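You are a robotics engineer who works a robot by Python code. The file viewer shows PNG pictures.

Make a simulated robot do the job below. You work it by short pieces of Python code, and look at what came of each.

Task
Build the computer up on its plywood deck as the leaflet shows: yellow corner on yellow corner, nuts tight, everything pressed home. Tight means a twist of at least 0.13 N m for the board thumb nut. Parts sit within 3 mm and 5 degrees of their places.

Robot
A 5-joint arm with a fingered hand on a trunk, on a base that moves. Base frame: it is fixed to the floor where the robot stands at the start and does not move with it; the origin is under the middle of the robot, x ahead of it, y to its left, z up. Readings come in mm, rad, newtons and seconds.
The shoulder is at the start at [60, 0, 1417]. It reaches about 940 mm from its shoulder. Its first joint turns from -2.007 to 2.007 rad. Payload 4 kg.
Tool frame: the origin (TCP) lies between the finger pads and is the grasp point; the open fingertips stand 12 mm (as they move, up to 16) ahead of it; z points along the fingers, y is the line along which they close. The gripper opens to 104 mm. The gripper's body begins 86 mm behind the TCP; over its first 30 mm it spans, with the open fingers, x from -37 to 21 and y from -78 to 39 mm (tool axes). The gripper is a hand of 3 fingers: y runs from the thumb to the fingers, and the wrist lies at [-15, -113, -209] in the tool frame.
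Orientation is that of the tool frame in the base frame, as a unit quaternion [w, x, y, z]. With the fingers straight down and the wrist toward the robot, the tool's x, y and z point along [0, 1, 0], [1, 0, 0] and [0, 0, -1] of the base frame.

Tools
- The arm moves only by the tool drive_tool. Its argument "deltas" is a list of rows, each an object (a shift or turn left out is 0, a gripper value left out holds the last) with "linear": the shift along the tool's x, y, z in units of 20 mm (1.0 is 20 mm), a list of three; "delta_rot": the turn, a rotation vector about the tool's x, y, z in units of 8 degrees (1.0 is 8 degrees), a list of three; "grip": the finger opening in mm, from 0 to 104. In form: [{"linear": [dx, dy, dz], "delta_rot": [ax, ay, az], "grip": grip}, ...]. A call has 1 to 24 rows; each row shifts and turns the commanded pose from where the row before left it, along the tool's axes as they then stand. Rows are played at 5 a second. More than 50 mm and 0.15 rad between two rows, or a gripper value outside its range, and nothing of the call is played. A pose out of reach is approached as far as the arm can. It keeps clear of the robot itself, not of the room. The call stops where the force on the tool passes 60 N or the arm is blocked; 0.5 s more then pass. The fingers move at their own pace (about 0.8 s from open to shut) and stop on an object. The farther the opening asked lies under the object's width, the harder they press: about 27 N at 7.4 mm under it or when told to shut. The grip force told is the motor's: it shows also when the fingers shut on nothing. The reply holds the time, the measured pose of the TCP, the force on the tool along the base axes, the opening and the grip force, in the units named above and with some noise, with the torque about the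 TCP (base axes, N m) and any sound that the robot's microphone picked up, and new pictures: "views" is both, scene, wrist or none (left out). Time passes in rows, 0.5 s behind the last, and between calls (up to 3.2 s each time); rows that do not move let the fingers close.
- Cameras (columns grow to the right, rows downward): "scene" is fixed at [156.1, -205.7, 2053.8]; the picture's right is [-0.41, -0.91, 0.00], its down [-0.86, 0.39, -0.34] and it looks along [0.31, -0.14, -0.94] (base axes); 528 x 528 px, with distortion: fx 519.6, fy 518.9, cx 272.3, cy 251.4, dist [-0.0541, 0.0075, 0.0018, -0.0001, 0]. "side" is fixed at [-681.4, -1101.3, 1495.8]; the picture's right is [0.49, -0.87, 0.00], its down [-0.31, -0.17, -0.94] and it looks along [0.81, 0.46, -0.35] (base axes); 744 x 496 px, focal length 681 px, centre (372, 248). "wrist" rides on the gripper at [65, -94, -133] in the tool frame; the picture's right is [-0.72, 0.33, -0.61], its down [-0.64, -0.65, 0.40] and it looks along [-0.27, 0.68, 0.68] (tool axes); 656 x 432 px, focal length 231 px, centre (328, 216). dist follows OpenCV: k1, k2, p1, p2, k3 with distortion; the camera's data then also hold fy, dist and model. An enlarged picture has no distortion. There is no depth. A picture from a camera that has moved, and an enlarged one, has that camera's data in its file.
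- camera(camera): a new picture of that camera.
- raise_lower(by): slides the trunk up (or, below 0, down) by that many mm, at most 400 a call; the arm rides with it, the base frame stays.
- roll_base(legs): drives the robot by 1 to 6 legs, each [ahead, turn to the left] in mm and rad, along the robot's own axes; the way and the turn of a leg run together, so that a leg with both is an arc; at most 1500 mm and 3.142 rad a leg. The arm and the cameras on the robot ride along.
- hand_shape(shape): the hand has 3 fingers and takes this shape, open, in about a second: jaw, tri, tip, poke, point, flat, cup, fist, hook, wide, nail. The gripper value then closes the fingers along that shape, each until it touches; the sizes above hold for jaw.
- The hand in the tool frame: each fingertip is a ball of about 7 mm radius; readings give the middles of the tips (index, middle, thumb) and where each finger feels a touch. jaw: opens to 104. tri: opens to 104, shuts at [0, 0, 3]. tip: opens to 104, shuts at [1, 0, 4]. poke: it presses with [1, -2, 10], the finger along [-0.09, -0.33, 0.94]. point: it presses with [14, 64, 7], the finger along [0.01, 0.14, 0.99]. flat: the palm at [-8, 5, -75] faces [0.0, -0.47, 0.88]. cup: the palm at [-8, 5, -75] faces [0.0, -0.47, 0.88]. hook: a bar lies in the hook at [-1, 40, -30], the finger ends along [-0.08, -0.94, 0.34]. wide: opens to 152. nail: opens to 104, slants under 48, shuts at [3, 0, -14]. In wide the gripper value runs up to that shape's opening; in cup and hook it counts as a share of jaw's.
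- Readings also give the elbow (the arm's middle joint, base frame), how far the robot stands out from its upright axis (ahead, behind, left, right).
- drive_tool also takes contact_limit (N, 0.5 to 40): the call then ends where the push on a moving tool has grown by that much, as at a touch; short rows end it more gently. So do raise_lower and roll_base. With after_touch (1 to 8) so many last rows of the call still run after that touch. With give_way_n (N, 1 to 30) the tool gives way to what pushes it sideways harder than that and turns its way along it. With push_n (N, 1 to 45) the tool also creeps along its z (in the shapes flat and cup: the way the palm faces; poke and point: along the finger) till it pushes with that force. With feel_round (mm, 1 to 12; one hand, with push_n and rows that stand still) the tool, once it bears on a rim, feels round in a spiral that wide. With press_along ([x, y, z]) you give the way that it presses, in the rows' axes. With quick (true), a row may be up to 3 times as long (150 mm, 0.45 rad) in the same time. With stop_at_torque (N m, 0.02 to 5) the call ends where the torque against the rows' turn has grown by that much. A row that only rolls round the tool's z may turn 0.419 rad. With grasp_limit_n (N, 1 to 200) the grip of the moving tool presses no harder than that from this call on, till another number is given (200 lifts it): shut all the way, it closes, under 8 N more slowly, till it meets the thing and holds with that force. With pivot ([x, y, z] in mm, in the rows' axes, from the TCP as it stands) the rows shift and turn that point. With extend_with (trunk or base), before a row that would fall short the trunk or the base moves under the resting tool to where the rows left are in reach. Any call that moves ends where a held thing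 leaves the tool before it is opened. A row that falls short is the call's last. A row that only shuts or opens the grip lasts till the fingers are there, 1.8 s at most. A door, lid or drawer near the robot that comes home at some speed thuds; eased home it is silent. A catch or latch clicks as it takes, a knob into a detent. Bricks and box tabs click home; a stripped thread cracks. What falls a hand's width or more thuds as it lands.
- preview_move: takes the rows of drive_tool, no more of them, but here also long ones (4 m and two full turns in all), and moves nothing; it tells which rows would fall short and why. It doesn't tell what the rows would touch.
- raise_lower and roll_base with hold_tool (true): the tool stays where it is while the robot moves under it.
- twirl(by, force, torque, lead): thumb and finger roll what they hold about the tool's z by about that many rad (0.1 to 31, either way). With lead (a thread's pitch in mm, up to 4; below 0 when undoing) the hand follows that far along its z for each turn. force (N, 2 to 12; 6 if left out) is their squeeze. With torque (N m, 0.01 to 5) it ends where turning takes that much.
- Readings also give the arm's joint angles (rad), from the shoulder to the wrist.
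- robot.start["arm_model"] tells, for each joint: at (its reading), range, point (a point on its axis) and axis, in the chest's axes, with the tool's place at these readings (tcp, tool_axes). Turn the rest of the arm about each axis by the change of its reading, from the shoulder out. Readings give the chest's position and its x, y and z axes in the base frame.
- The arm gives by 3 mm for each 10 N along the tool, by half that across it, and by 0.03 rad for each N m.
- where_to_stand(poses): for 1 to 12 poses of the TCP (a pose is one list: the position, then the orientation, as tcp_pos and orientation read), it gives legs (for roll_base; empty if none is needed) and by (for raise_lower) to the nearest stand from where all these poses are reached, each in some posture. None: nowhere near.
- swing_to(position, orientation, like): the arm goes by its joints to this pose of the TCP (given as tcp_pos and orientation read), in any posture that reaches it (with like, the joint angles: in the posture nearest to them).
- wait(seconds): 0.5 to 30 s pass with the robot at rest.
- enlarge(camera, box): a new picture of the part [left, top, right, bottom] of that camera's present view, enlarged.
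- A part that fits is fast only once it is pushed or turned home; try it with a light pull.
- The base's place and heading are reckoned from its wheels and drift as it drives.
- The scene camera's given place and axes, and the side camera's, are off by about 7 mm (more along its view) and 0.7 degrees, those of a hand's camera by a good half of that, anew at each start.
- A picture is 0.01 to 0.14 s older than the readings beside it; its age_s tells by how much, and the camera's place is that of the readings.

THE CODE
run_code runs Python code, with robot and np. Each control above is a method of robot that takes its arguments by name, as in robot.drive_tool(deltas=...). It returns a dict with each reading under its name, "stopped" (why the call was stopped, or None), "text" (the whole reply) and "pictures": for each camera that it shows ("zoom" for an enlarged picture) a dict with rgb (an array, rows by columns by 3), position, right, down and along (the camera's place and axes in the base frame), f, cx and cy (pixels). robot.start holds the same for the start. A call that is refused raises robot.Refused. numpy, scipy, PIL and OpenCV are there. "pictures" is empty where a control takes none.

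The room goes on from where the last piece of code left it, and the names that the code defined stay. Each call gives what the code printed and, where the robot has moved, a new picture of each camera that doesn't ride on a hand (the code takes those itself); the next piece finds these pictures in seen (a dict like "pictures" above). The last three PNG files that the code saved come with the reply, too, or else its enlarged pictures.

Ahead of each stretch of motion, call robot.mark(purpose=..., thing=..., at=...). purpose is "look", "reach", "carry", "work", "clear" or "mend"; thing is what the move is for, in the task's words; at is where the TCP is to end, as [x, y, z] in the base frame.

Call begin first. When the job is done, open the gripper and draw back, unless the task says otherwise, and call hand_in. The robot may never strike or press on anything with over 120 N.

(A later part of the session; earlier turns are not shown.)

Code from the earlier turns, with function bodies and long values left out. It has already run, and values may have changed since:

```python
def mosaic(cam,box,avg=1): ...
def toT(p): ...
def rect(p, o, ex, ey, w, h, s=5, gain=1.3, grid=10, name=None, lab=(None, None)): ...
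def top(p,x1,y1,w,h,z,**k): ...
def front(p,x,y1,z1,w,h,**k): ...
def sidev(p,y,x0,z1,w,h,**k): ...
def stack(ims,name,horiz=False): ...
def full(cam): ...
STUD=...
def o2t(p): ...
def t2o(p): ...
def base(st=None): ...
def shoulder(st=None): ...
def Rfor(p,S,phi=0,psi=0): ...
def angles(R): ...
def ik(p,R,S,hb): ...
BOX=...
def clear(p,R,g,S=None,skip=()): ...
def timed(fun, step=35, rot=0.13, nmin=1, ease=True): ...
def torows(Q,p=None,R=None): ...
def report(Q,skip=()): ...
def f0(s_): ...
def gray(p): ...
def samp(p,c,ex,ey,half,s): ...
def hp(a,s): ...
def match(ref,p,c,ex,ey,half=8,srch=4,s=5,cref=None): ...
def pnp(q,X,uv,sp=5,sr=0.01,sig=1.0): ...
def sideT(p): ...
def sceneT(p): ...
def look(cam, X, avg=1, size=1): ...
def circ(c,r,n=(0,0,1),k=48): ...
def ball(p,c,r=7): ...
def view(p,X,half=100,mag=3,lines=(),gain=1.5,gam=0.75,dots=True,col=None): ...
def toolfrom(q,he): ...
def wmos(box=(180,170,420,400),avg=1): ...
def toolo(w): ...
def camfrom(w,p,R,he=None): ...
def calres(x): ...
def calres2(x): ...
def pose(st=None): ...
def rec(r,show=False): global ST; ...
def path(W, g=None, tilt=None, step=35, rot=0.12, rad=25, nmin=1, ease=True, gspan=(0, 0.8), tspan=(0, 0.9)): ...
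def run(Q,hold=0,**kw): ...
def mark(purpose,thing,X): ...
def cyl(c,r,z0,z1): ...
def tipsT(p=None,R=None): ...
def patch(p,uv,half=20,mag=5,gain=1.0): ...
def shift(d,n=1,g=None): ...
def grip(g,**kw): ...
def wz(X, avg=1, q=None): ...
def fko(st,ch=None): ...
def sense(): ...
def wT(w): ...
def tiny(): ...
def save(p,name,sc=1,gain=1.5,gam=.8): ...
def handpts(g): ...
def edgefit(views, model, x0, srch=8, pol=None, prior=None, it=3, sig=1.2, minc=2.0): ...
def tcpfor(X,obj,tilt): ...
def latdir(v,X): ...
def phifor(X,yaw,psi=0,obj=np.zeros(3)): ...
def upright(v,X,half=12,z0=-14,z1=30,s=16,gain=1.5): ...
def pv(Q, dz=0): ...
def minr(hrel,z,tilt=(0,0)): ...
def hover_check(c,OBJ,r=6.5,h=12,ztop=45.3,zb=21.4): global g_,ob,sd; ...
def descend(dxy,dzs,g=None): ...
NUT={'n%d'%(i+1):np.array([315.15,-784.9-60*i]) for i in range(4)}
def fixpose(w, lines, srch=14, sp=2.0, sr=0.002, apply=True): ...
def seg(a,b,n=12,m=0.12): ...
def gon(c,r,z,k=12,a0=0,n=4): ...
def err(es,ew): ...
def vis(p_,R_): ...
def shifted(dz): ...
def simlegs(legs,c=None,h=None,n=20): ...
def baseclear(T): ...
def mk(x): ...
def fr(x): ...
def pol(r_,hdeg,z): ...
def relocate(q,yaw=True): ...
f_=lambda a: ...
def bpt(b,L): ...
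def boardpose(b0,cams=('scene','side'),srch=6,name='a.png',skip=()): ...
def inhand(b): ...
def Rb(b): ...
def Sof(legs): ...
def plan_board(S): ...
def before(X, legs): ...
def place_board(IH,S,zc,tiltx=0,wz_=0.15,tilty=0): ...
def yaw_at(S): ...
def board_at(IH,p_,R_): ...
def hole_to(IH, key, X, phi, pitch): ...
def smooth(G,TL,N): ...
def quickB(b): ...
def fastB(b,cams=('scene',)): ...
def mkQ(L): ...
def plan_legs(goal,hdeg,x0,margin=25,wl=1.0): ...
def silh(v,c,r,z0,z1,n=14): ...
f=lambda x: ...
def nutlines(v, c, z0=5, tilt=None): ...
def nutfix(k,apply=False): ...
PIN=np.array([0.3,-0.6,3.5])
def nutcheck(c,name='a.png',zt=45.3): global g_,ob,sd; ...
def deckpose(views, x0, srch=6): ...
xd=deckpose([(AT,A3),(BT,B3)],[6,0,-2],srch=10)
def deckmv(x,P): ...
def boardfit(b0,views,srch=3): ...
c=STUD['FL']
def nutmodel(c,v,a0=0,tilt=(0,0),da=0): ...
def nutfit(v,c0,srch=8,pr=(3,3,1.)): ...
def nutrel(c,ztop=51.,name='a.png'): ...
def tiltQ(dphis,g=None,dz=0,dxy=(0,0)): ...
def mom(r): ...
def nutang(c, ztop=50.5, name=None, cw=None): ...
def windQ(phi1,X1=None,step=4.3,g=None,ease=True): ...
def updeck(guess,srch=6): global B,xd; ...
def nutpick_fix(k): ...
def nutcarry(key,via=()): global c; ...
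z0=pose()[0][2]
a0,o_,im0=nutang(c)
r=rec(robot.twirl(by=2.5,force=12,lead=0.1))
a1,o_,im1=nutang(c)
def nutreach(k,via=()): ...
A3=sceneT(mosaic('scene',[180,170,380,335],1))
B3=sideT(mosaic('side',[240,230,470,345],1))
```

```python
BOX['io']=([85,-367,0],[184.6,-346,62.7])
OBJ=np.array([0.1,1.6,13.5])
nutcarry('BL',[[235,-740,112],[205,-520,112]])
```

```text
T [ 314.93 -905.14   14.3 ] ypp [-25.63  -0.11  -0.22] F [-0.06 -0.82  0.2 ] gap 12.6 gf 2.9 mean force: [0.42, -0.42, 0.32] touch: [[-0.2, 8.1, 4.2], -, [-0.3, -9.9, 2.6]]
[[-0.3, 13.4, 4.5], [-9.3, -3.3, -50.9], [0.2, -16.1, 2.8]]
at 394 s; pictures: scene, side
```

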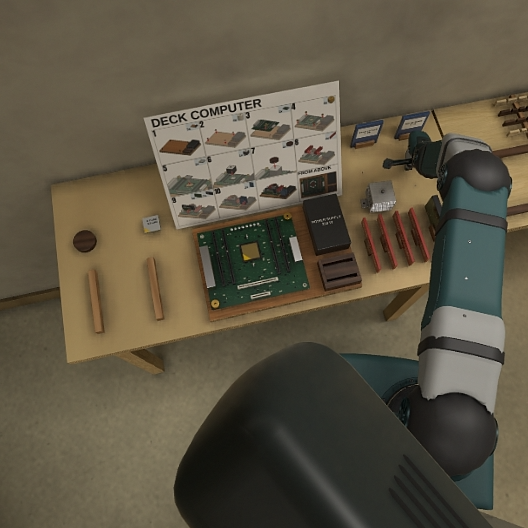

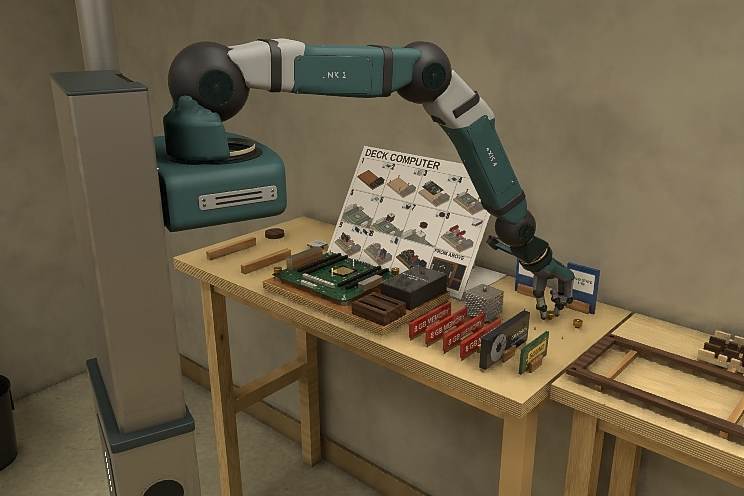

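```python
def nutcarry(key,via=(),g=True):
    global c,OBJ
    if g: grip(12,grasp_limit_n=4)
    t_=ST['fingertips'];print(t_)
    if not 26<t_[0][1]-t_[2][1]<33: return
    OBJ=np.array([0.1,(t_[0][1]+t_[2][1])/2+.6,13.5])
    c=STUD[key];G=tcpfor(np.r_[c,45.3+5],OBJ,(0,0));mark('carry','board thumb nut',G-[0,0,13]);p0,R0=pose()
    u=(G-shoulder())*[1,1,0];u/=np.linalg.norm(u);G=G-1.2*u
    Q=descend([0,0],[-4,-12])
    Q+=[q for q in path([np.r_[p0[:2],112]]+list(via)+[G+[0,-10,48],G+[0,0,16],G],tilt=(0,0),step=42,rad=40) if not(np.linalg.norm(q[0][:2]-p0[:2])<3 and q[0][2]<p0[2]+20)]
    report(Q[3:]);print(pv(Q));run(Q,hold=1);nutcheck(c)
nutcarry('BL',[[235,-740,112],[205,-520,112]],g=False)
```

```text
[[-0.3, 13.4, 4.5], [-9.3, -3.3, -50.9], [0.2, -16.1, 2.8]]
rows 17 clear (9.6, 'board', 0, 16) | q (array([-0.82,  1.  ,  1.32, -0.51, -0.  ]), array([ 0.1 ,  1.29,  2.01, -0.12,  0.  ]), 594)
every row is in reach
T [ 218.63 -354.79   63.82] ypp [26.7   0.31  0.07] F [ 0.48 -0.42  0.2 ] gap 14.4 gf 3.7 touch: [[-1.1, 7.3, 3.9], -, [0.1, -10.1, 3.5]]
obj [ 217.87 -354.98   50.32] [-0.79  0.52] ns [ 0.71 -0.7 ] nw [-0.17 -0.99]
at 398 s; pictures: scene, side, a.png
```

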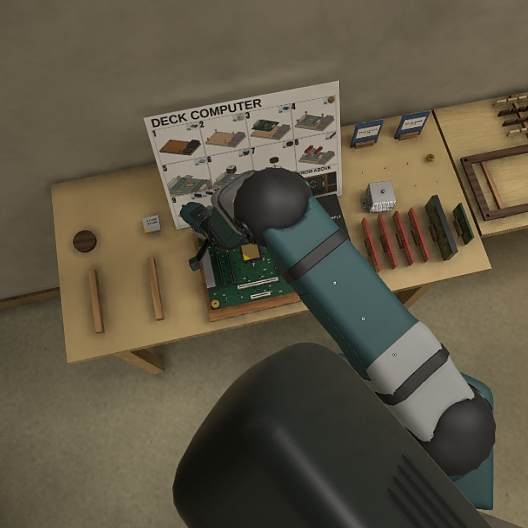

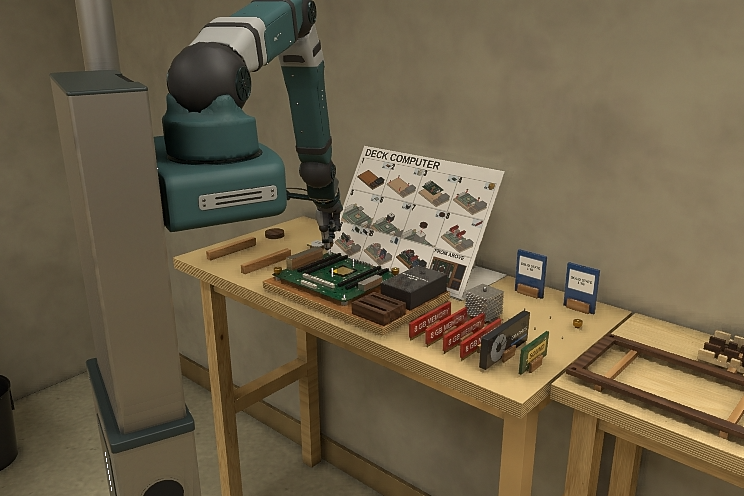

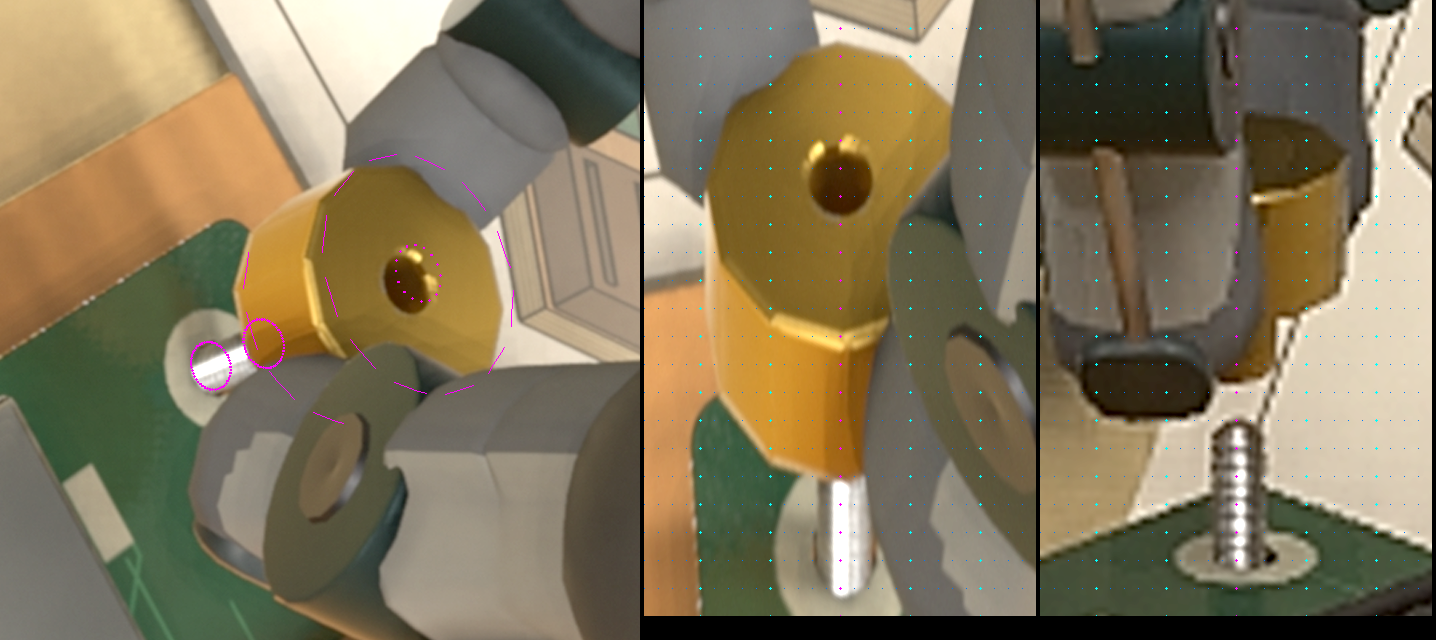

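```python
def nutdown(dxy,zmax=13.5,lead=.55):
    r=run(descend(dxy,list(np.arange(1.5,zmax+.1,1.5))),contact_limit=2)
    nutcheck(c,'b.png');z0=pose()[0][2]
    if z0<54.5 and r['stopped']:
        mark('work','board thumb nut',pose()[0]-[0,0,2])
        r=rec(robot.twirl(by=31,force=12,lead=lead));nutcheck(c)
nutdown([1.6,-.7],lead=.45)
```

```text
T [ 220.2  -356.01   51.32] ypp [26.62  0.24  0.18] F [ 0.12 -0.69  1.2 ] gap 9.4 gf 2.1 touch: [[0.0, 7.1, 4.7], -, [0.2, -10.4, 2.8]] stopped in row 9: the force on the tool changed by as much as was asked; the commanded pose now lies on the row's line, as far along as the tool got
obj [ 219.42 -356.23   37.82] [ 0.76 -0.73] ns [ 0.71 -0.7 ] nw [-0.17 -0.99]
T [ 219.82 -356.3    50.04] ypp [26.61  0.24  0.12] F [ 0.02 -0.1   1.1 ] gap 19.2 gf 0.2 fingers rolled: 23.335 strokes: 30
obj [ 219.05 -356.51   36.54] [ 0.4  -1.01] ns [ 0.71 -0.7 ] nw [-0.17 -0.99]
at 460 s; pictures: scene, side, b.png, a.png
```

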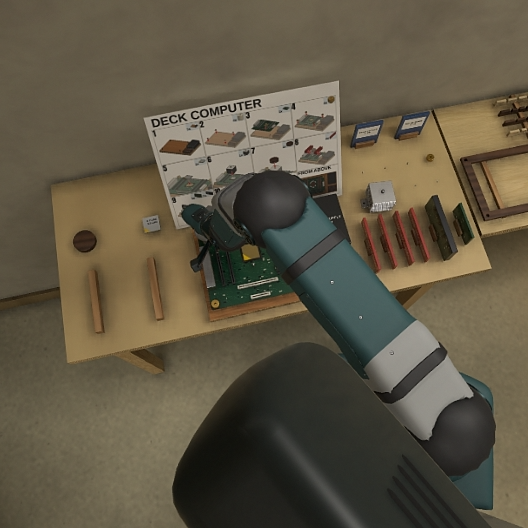

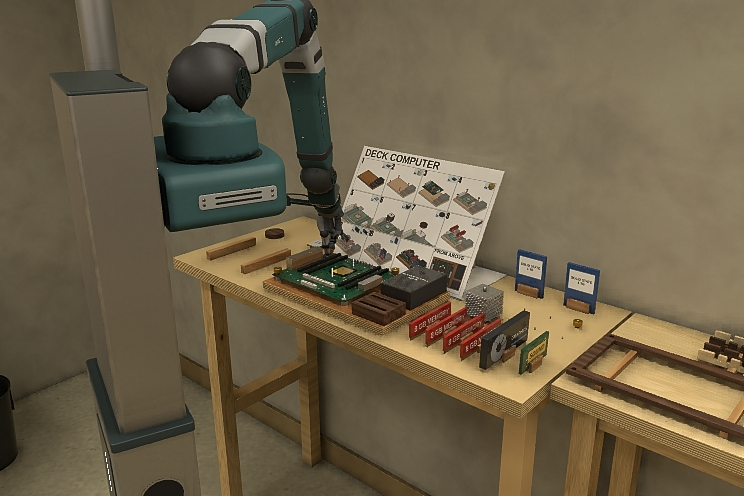

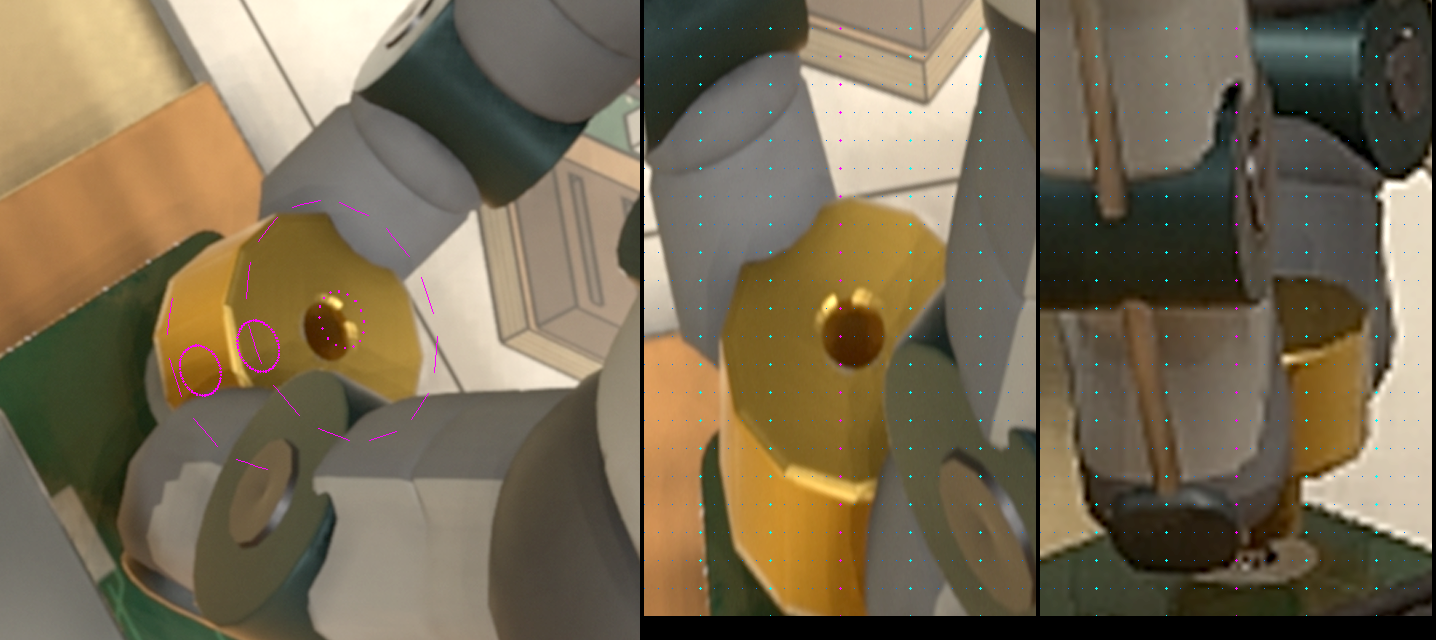

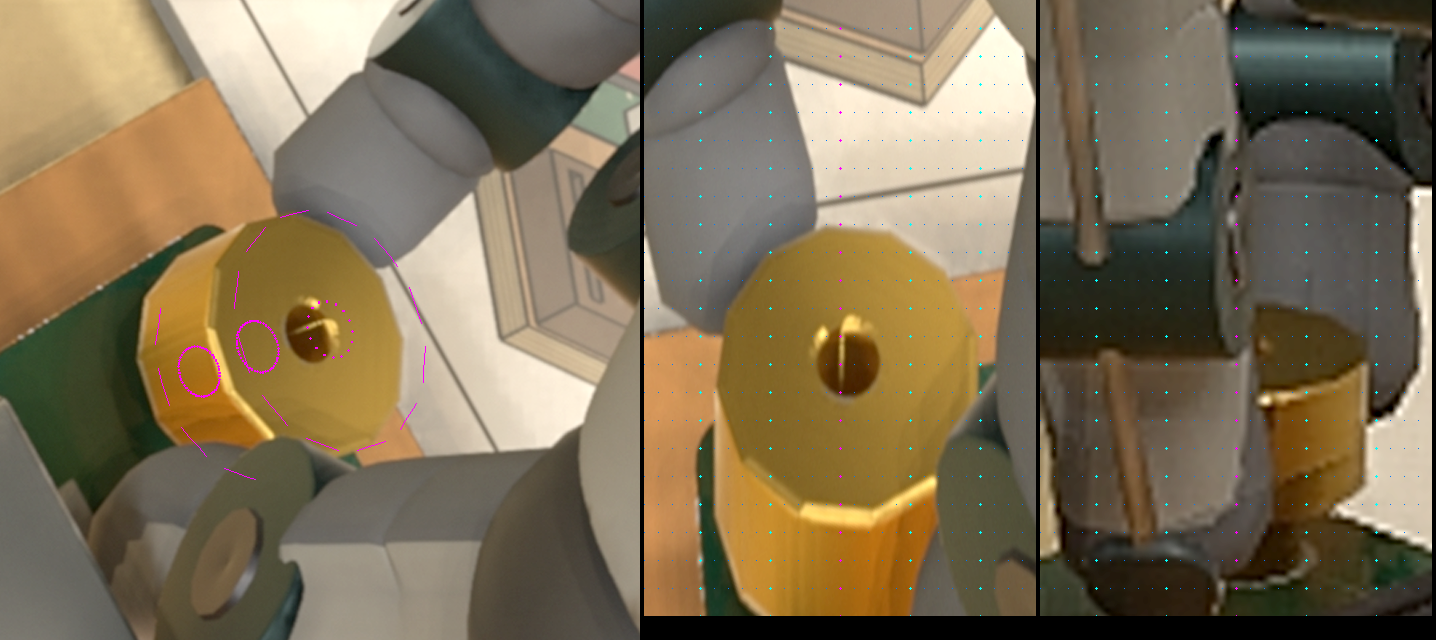

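```python
a0,o_,im0=nutang(c)
r=rec(robot.twirl(by=5,force=12,lead=0.1))
a1,o_,im1=nutang(c);stack([im0,im1],'c.png',True)
if r['stopped']:
    nutreach('n4',[[205,-520,112],[240,-730,112]])
    A3=sceneT(mosaic('scene',[180,170,380,335],1));B3=sideT(mosaic('side',[240,230,470,345],1));gray(A3);gray(B3);updeck(xd,4)
```

```text
nut angle 0.0 off -1.2 -0.4
T [ 218.89 -356.58   49.67] ypp [26.63  0.24  0.18] F [-0.12  0.69  1.  ] gap 21.7 gf 0.0 mean force: [1.14, 0.06, 0.15] fingers rolled: 1.326 strokes: 2 stopped: it turns too hard, or the strokes slip, at about 0.08 N m
nut angle 6.0 off -1.8 -0.0
rows 17 clear (19.4, 'ssd', 4, 16) | q (array([-0.78,  1.  ,  1.09, -0.51, -0.  ]), array([ 0.18,  1.43,  2.  , -0.03,  0.01]), 632)
every row is in reach
T [ 318.53 -966.06   51.22] ypp [-30.09  -0.07   0.18] F [ 0.1   1.14 -0.5 ] gap 29.6 gf 0.1
nut off [-0.75  0.05] (71, 43, 1.12) tcp reading off [-1.69  0.28  0.15]
T [ 314.12 -965.06   13.66] ypp [-30.16  -0.11   0.12] F [0.3  0.05 0.2 ] gap 29.6 gf 0.1
nut off [-1.24  0.85] (78, 37, 1.33) tcp reading off [-0.03  1.02 -0.2 ]
nut in tool [ 0.76 -0.7  -1.44]
deck [ 0.11 -5.54  0.99] 0.5664501225207123 ['psu', 'psu', 'bay', 'bay', 'bay2', 'bay2', 'bay3', 'bay3', 'bay4', 'bay4', 'deckFL', 'deckFL', 'deckFR', 'psuFL'] 0.2
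board [ 134.79 -460.3    35.6     0.      0.      0.28] 42 0.1
board off studs [0.12 0.05] -0.289931801282524 {'FL': array([  48.64, -357.19]), 'BL': array([ 218.63, -355.51]), 'FR': array([  50.7 , -565.18]), 'BR': array([ 220.69, -563.5 ])}
at 473 s; pictures: scene, side, c.png, b.png, a.png
```

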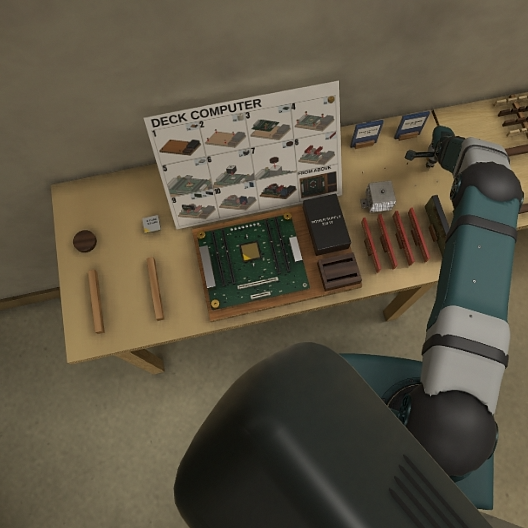

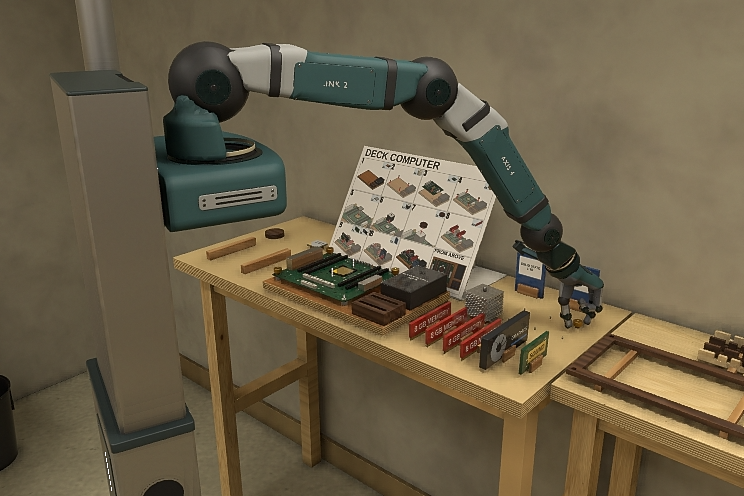

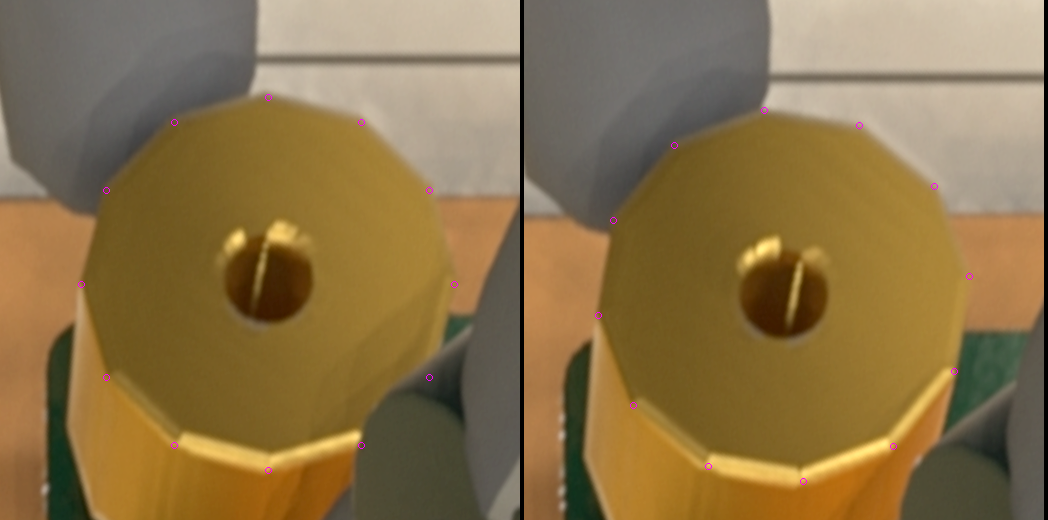

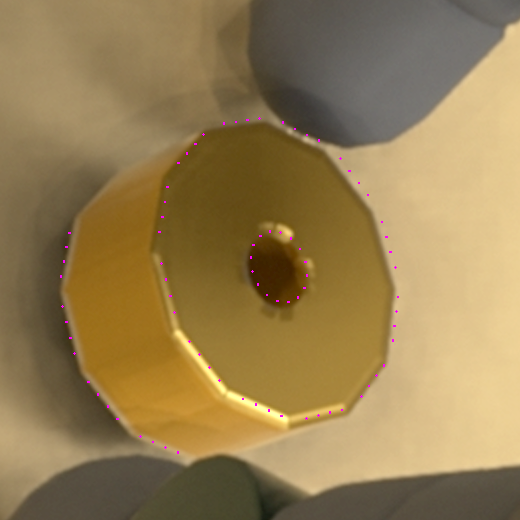

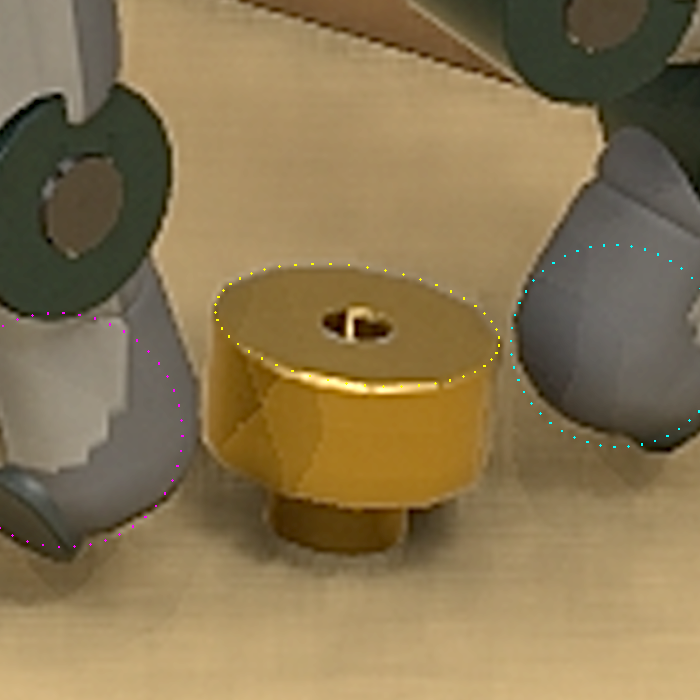

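```python
G=tcpfor(np.r_[STUD['FR'],36],OBJ,(0,0));S=shoulder()
print(pv([(G+[0,0,60],Rfor(G,S,0,0),None),(G,Rfor(G,S,0,0),None),(G,Rfor(G,S,.3,0),None),(G,Rfor(G,S,-.3,0),None)]))
nutcarry('FR',[[215,-810,115]])
```

```text
would fall short: row 1 (row 1: the arm can't take that pose from this posture; short by 390.0 mm and 0.559 rad; another posture of the arm reaches the last pose; with extend_with the robot looks for a place from which the rows are in reach)
T [ 314.49 -965.27   13.89] ypp [-30.16  -0.11   0.01] F [ 0.01 -0.61  1.1 ] gap 15.4 gf 3.9 mean force: [-0.07, -0.13, 0.04] touch: [[-0.2, 10.0, 3.7], -, [1.3, -8.6, 2.4]]
[[1.1, 15.3, 4.1], [-9.0, -3.1, -51.9], [0.1, -14.3, 2.8]]
rows 15 clear (9.5, 'board', 1, 14) | q (array([-0.5 ,  0.96,  1.17, -1.03, -0.  ]), array([ 0.18,  1.35,  2.45, -0.03,  0.  ]), 619)
every row is in reach
T [  50.59 -564.55   63.16] ypp [8.38 0.17 0.07] F [ 0.53 -0.11 -0.5 ] gap 15.3 gf 4.0 touch: [[0.2, 10.3, 3.9], -, [1.8, -8.3, 3.0]]
obj [  51.64 -564.25   49.66] [0.94 0.93] ns [ 0.7  -0.72] nw [-0.46 -0.89]
at 479 s; pictures: scene, side, a.png
```

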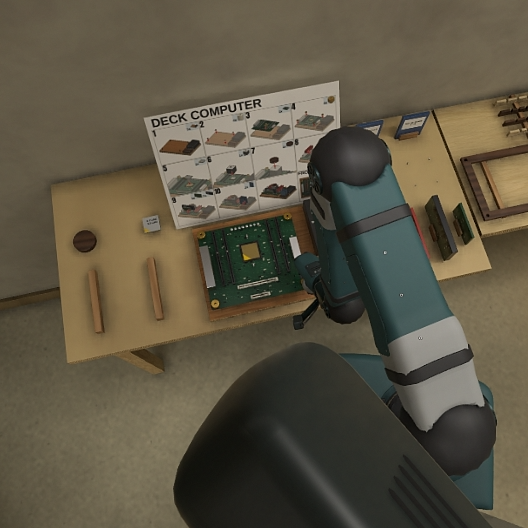

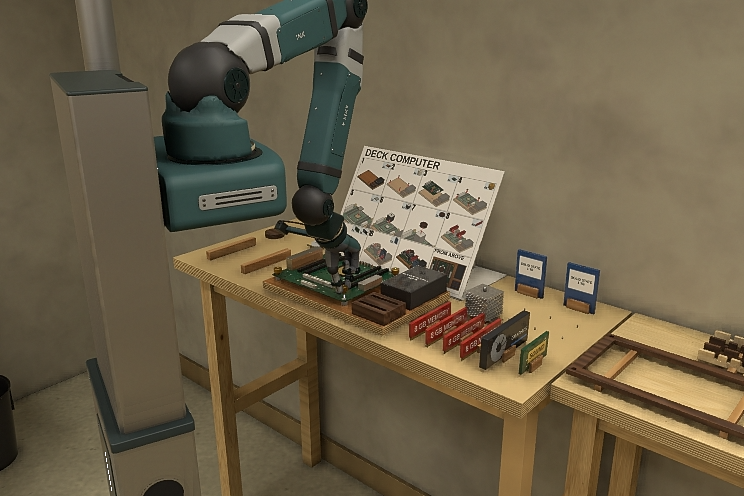

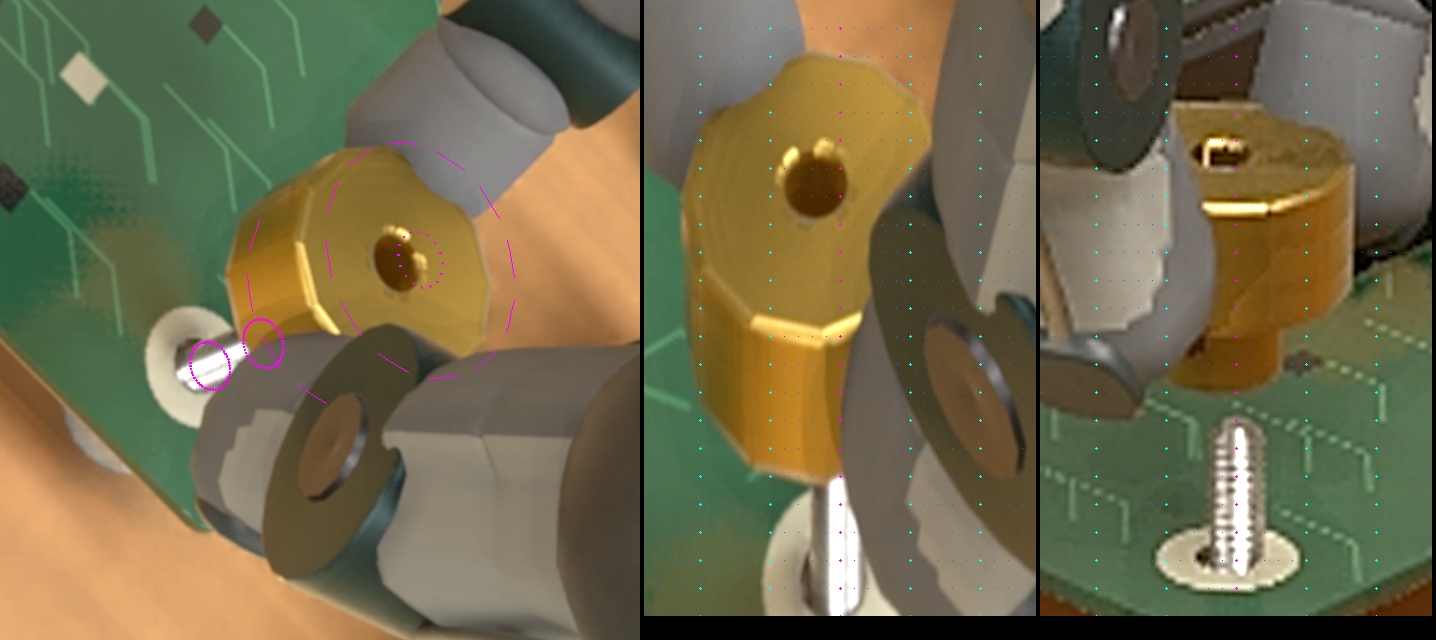

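```python
nutdown([-.3,-1.75],lead=.5);print(ST['stopped'])
```

```text
T [  49.49 -566.62   51.15] ypp [ 8.32 -0.    0.24] F [-1.37  0.26 -0.4 ] gap 14.1 gf 4.3 touch: [[0.2, 9.8, 3.8], -, [1.4, -8.3, 1.2]] stopped in row 9: the force on the tool changed by as much as was asked; the commanded pose now lies on the row's line, as far along as the tool got
obj [  50.51 -566.37   37.64] [-0.19 -1.19] ns [ 0.7  -0.72] nw [-0.47 -0.88]
T [  49.65 -566.54   50.02] ypp [ 8.33 -0.    0.12] F [-0.55  0.21  0.  ] gap 22.5 gf 0.1 fingers rolled: 22.253 strokes: 29 stopped: it turns too hard, or the strokes slip, at about 0.09 N m
obj [  50.69 -566.29   36.52] [-0.   -1.11] ns [ 0.7  -0.72] nw [-0.47 -0.88]
it turns too hard, or the strokes slip, at about 0.09 N m
at 539 s; pictures: scene, side, b.png, a.png
```

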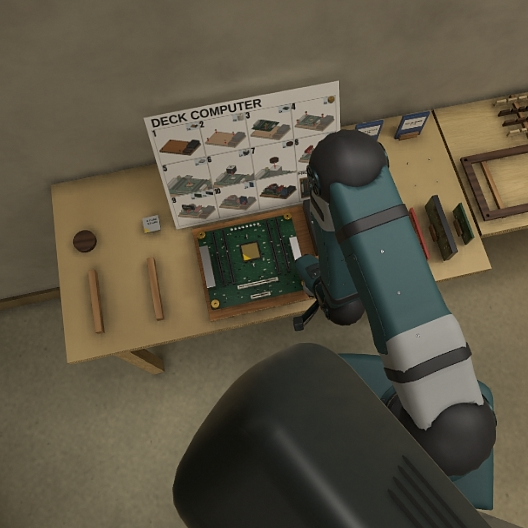

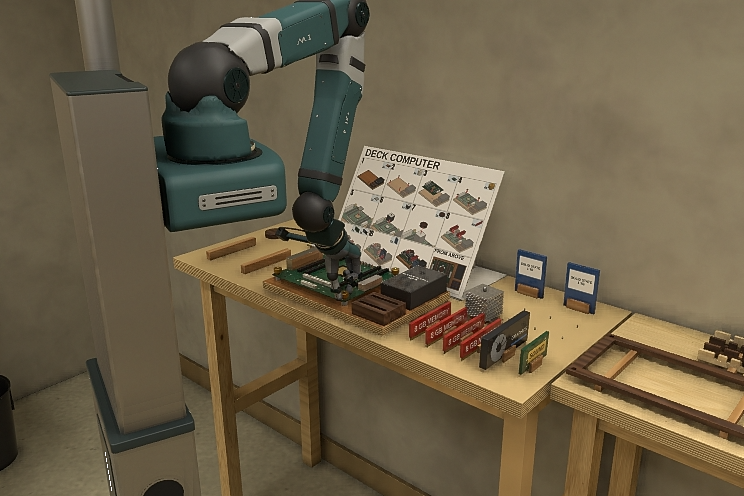

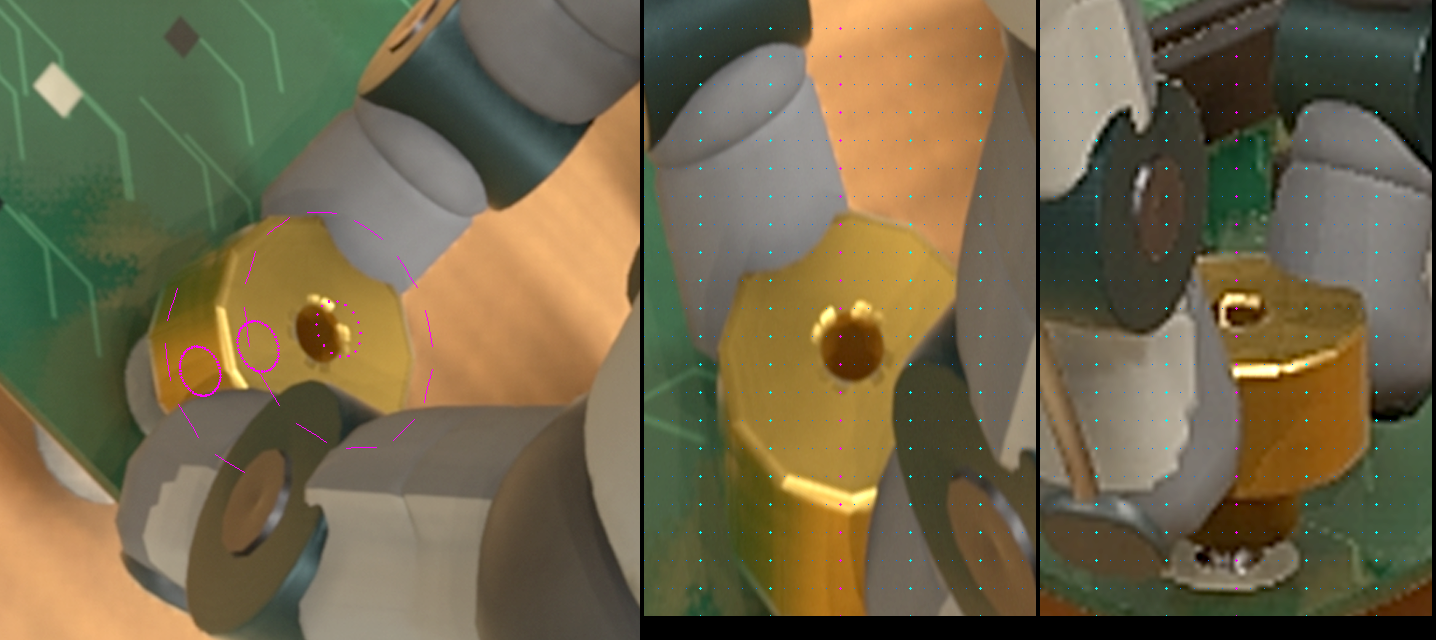

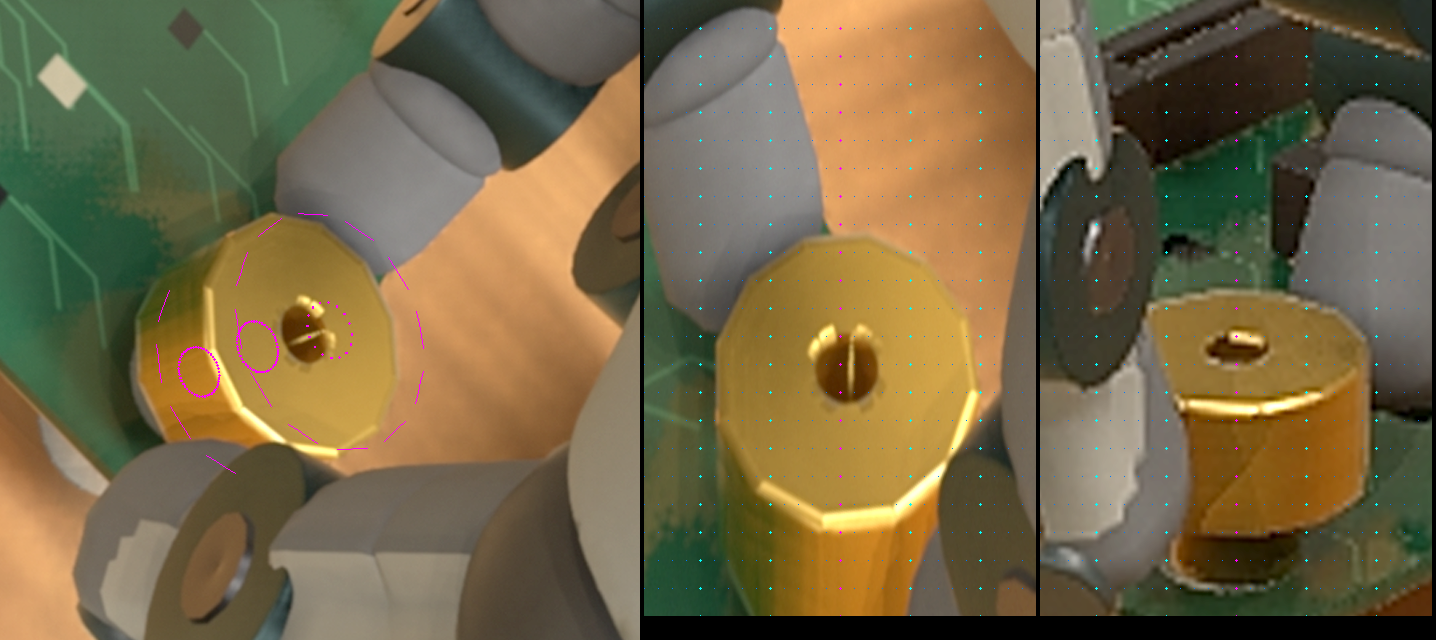

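```python
c=STUD['FR'];a0,o_,im0=nutang(c);NA={'FR':[a0]}
PV=np.array([-.3,1.,3.6])
X=np.r_[c+[-.8,-.8],47.0]
mark('work','board thumb nut',X+[0,0,3.5])
run(descend([0,0],[-8,-20,-25]))
rec(robot.hand_shape(shape='tri'))
t_=(np.radians(-11),0);G=tcpfor(X,PV,t_)
Q=path([G+[0,0,16],G],g=24,tilt=t_,step=8,rot=.1,gspan=(0,.35),tspan=(0,.6));print(len(Q),[None if q[2] is None else round(q[2]) for q in Q],[round(q[0][2]) for q in Q],pv(Q))
Q=[(pose()[0],pose()[1],24.)]+[(a,b,None) for a,b,_ in Q]
r=run(Q,hold=1);mom(r);print(r['fingertips'])
def triview(c,name='a.png',ztop=50.5):
    p_,R_=pose();TP=tipsT();s1=look('side',[*c,ztop-4],avg=2);a0,o_,im=nutang(c);v=wz([*c,ztop-4],avg=1)
    print('tips z',TP[:,2],'nut in tool',R_.T@(np.r_[c+o_,46.9]-p_))
    stack([view(s1,[*c,ztop-4],70,3.7,[ball(s1,TP[0],6.8),ball(s1,TP[1],6.8),circ([*c,ztop],9.2),ball(s1,TP[2],7.8)]),im,view(v,[*c,ztop-4],200,1.3)],name,True);return a0,o_
a0,o_=triview(c)
```

```text
nut angle 21.0 off -1.4 0.4
T [  49.03 -566.72   74.11] ypp [ 8.31 -0.    0.12] F [ 0.16  0.23 -0.9 ] gap 18.6 gf 0.1
T [  49.02 -566.69   74.11] ypp [ 8.32 -0.    0.12] F [0.24 0.35 0.7 ] gap 95.8 gf 0.1
7 [71, 47, 26, 24, 24, 24, 24] [71, 68, 66, 63, 58, 53, 50] every row is in reach
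T [  48.56 -565.54   50.57] ypp [ 24.5  -10.91  -0.13] F [ 0.16  0.23 -0.2 ] gap 25.6 gf 0.1
   M [-0.05  0.   -0.03] tips [9.0, 18.6, 4.5] [0.3, -19.6, 3.4] pivot [  49.88 -566.01   47.1 ]
[[9.0, 18.6, 4.5], [-8.9, 19.5, 3.4], [0.3, -19.6, 3.4]]
nut angle 26.0 off -2.0 0.4
tips z [44.49 48.97 47.13] nut in tool [1.32 0.43 3.49]
at 545 s; pictures: scene, side, a.png
```

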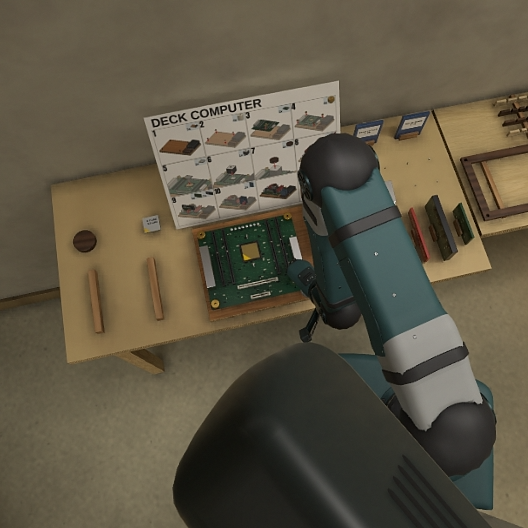

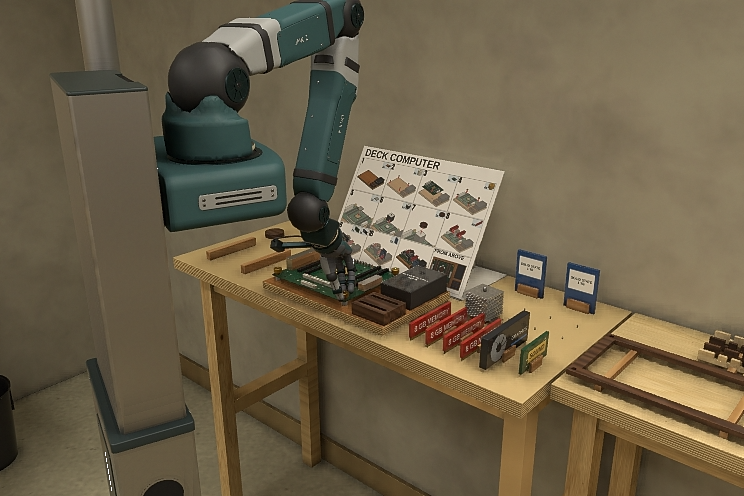

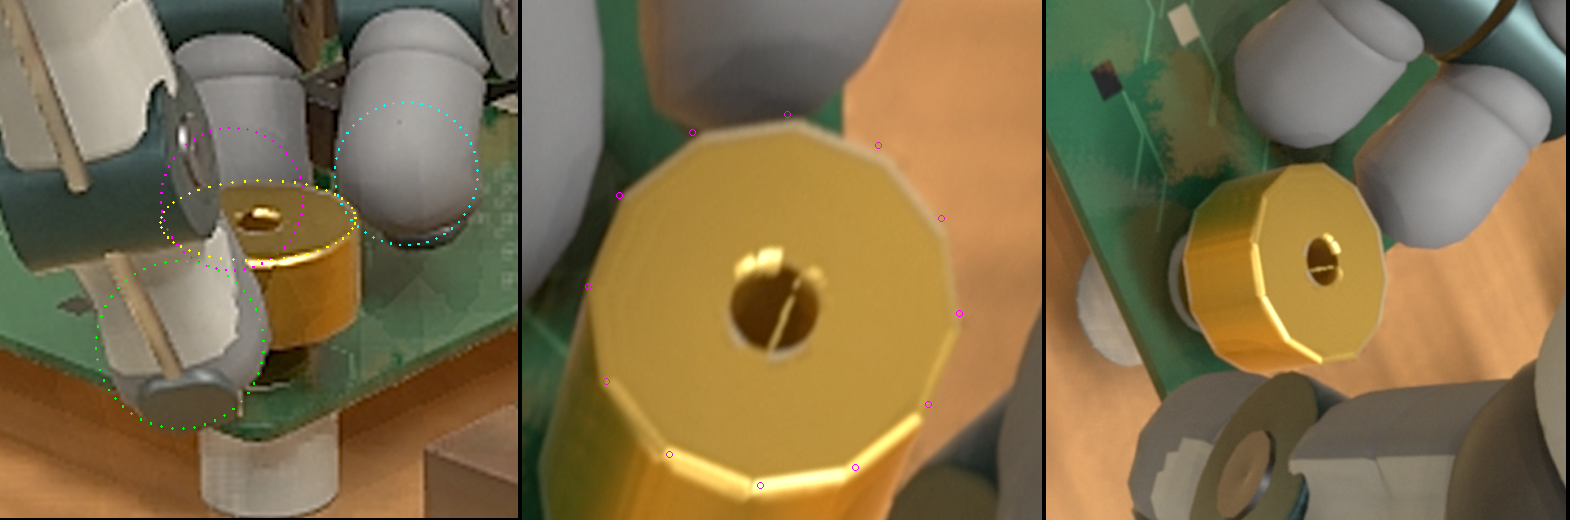

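```python
r=grip(0,grasp_limit_n=200);mom(r);print(r['fingertips'])
r=run(windQ(11,step=4.,ease=False),stop_at_torque=0.18);mom(r);print(r['fingertips'])
a0,o_=triview(c)
```

```text
T [  49.64 -565.34   50.5 ] ypp [ 24.5  -10.94  -0.24] F [ 2.57 -1.88 -0.1 ] gap 12.5 gf 26.8 mean force: [0.66, 0.12, 0.48] touch: [[6.3, 8.1, 3.9], [-7.1, 8.2, 3.5], [-0.2, -7.6, 2.1]]
   M [ 0.01 -0.06  0.  ] tips [8.6, 11.1, 4.0] [-0.8, -12.7, 2.2] pivot [  50.97 -565.81   47.02]
[[8.6, 11.1, 4.0], [-9.6, 11.2, 4.0], [-0.8, -12.7, 2.2]]
T [  48.64 -567.49   49.85] ypp [-7.29 10.73 -0.18] F [ 1.22 -9.64 -0.6 ] gap 6.1 gf 27.5 touch: [[10.6, 7.5, 3.7], -, [-1.1, -4.2, 1.1]]
   M [-0.06 -0.01 -0.1 ] tips [11.1, 10.7, 4.4] [-4.0, -6.7, 0.5] pivot [  49.69 -567.25   46.26]
[[11.1, 10.7, 4.4], [-9.1, 3.9, 0.0], [-4.0, -6.7, 0.5]]
nut angle 16.0 off -1.4 0.2
tips z [47.63 48.17 48.6 ] nut in tool [1.98 0.32 3.38]
at 548 s; pictures: scene, side, a.png
```

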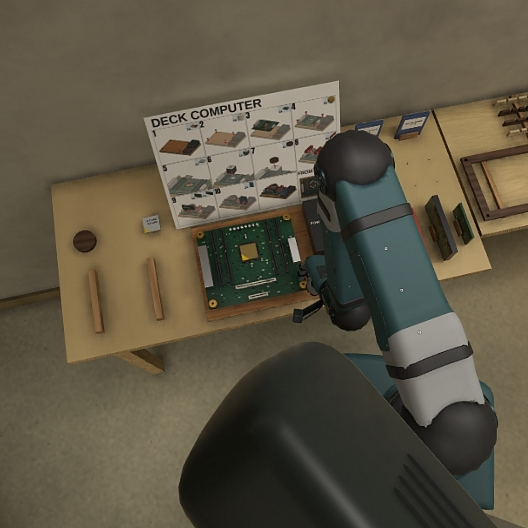

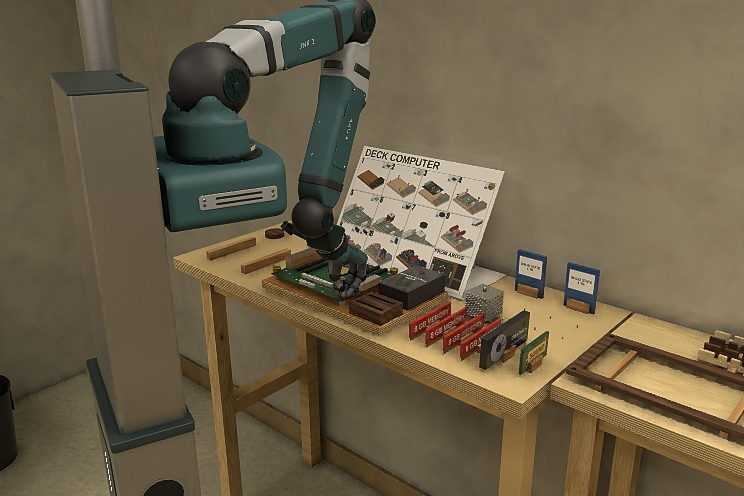

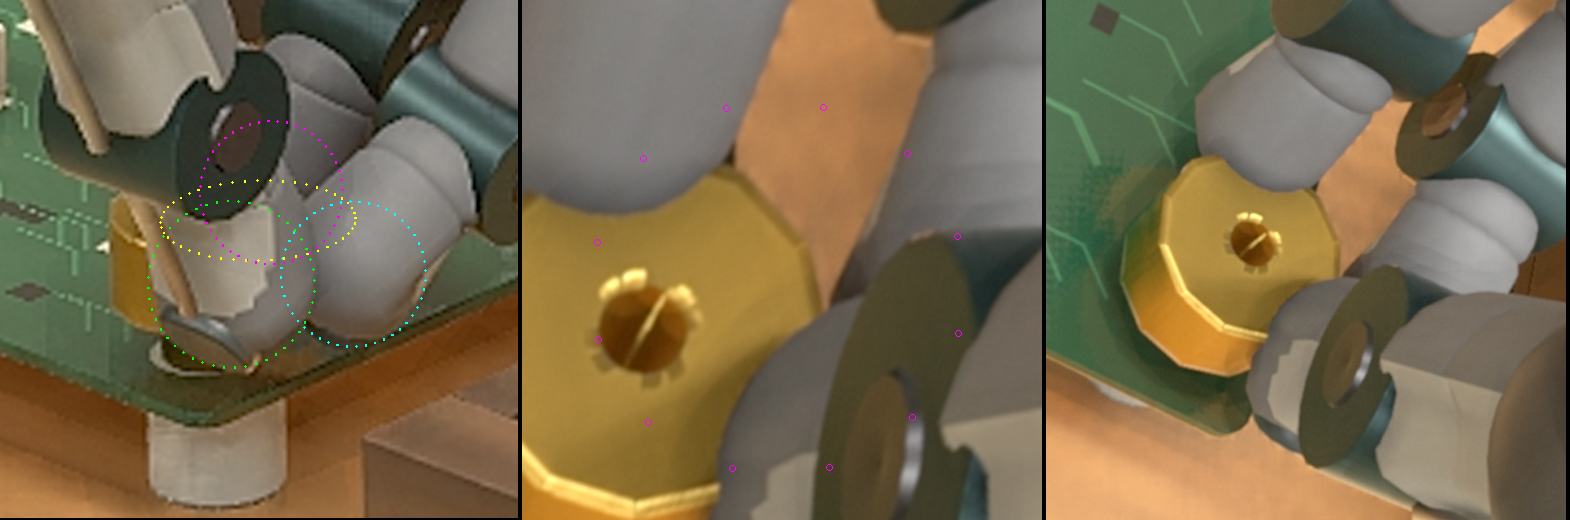

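```python
mark('mend','board thumb nut',pose()[0])
r=grip(30);mom(r);print(r['fingertips'])
A3=sceneT(mosaic('scene',[180,170,380,335],1));B3=sideT(mosaic('side',[240,230,470,345],1));gray(A3);gray(B3);updeck(xd+[0,5,0],9)
c=STUD['FR'];a0,o_=triview(c)
```

```text
T [  50.15 -568.07   49.12] ypp [-7.32 10.69 -0.3 ] F [-0.13 -0.43  0.3 ] gap 30.7 gf 0.1 mean force: [1.17, -1.74, -0.31]
   M [ 0.01  0.01 -0.01] tips [8.7, 22.1, 4.2] [0.0, -22.9, 3.0] pivot [  51.2  -567.83   45.54]
[[8.7, 22.1, 4.2], [-8.5, 21.9, 3.8], [0.0, -22.9, 3.0]]
deck [-0.4  -0.2   0.48] 0.27593672375617295 ['psuBR'] 0.0
board [ 133.68 -454.51   35.6     0.      0.      1.23] 1 0.0
board off studs [-0.76  0.5 ] 0.9588022657374855 {'FL': array([  48.94, -351.42]), 'BL': array([ 218.93, -350.6 ]), 'FR': array([  49.94, -559.41]), 'BR': array([ 219.94, -558.59])}
nut angle 8.0 off -0.2 1.2
tips z [46.73 43.93 46.06] nut in tool [ 9.14 -1.67  3.98]
at 550 s; pictures: scene, side, a.png
```

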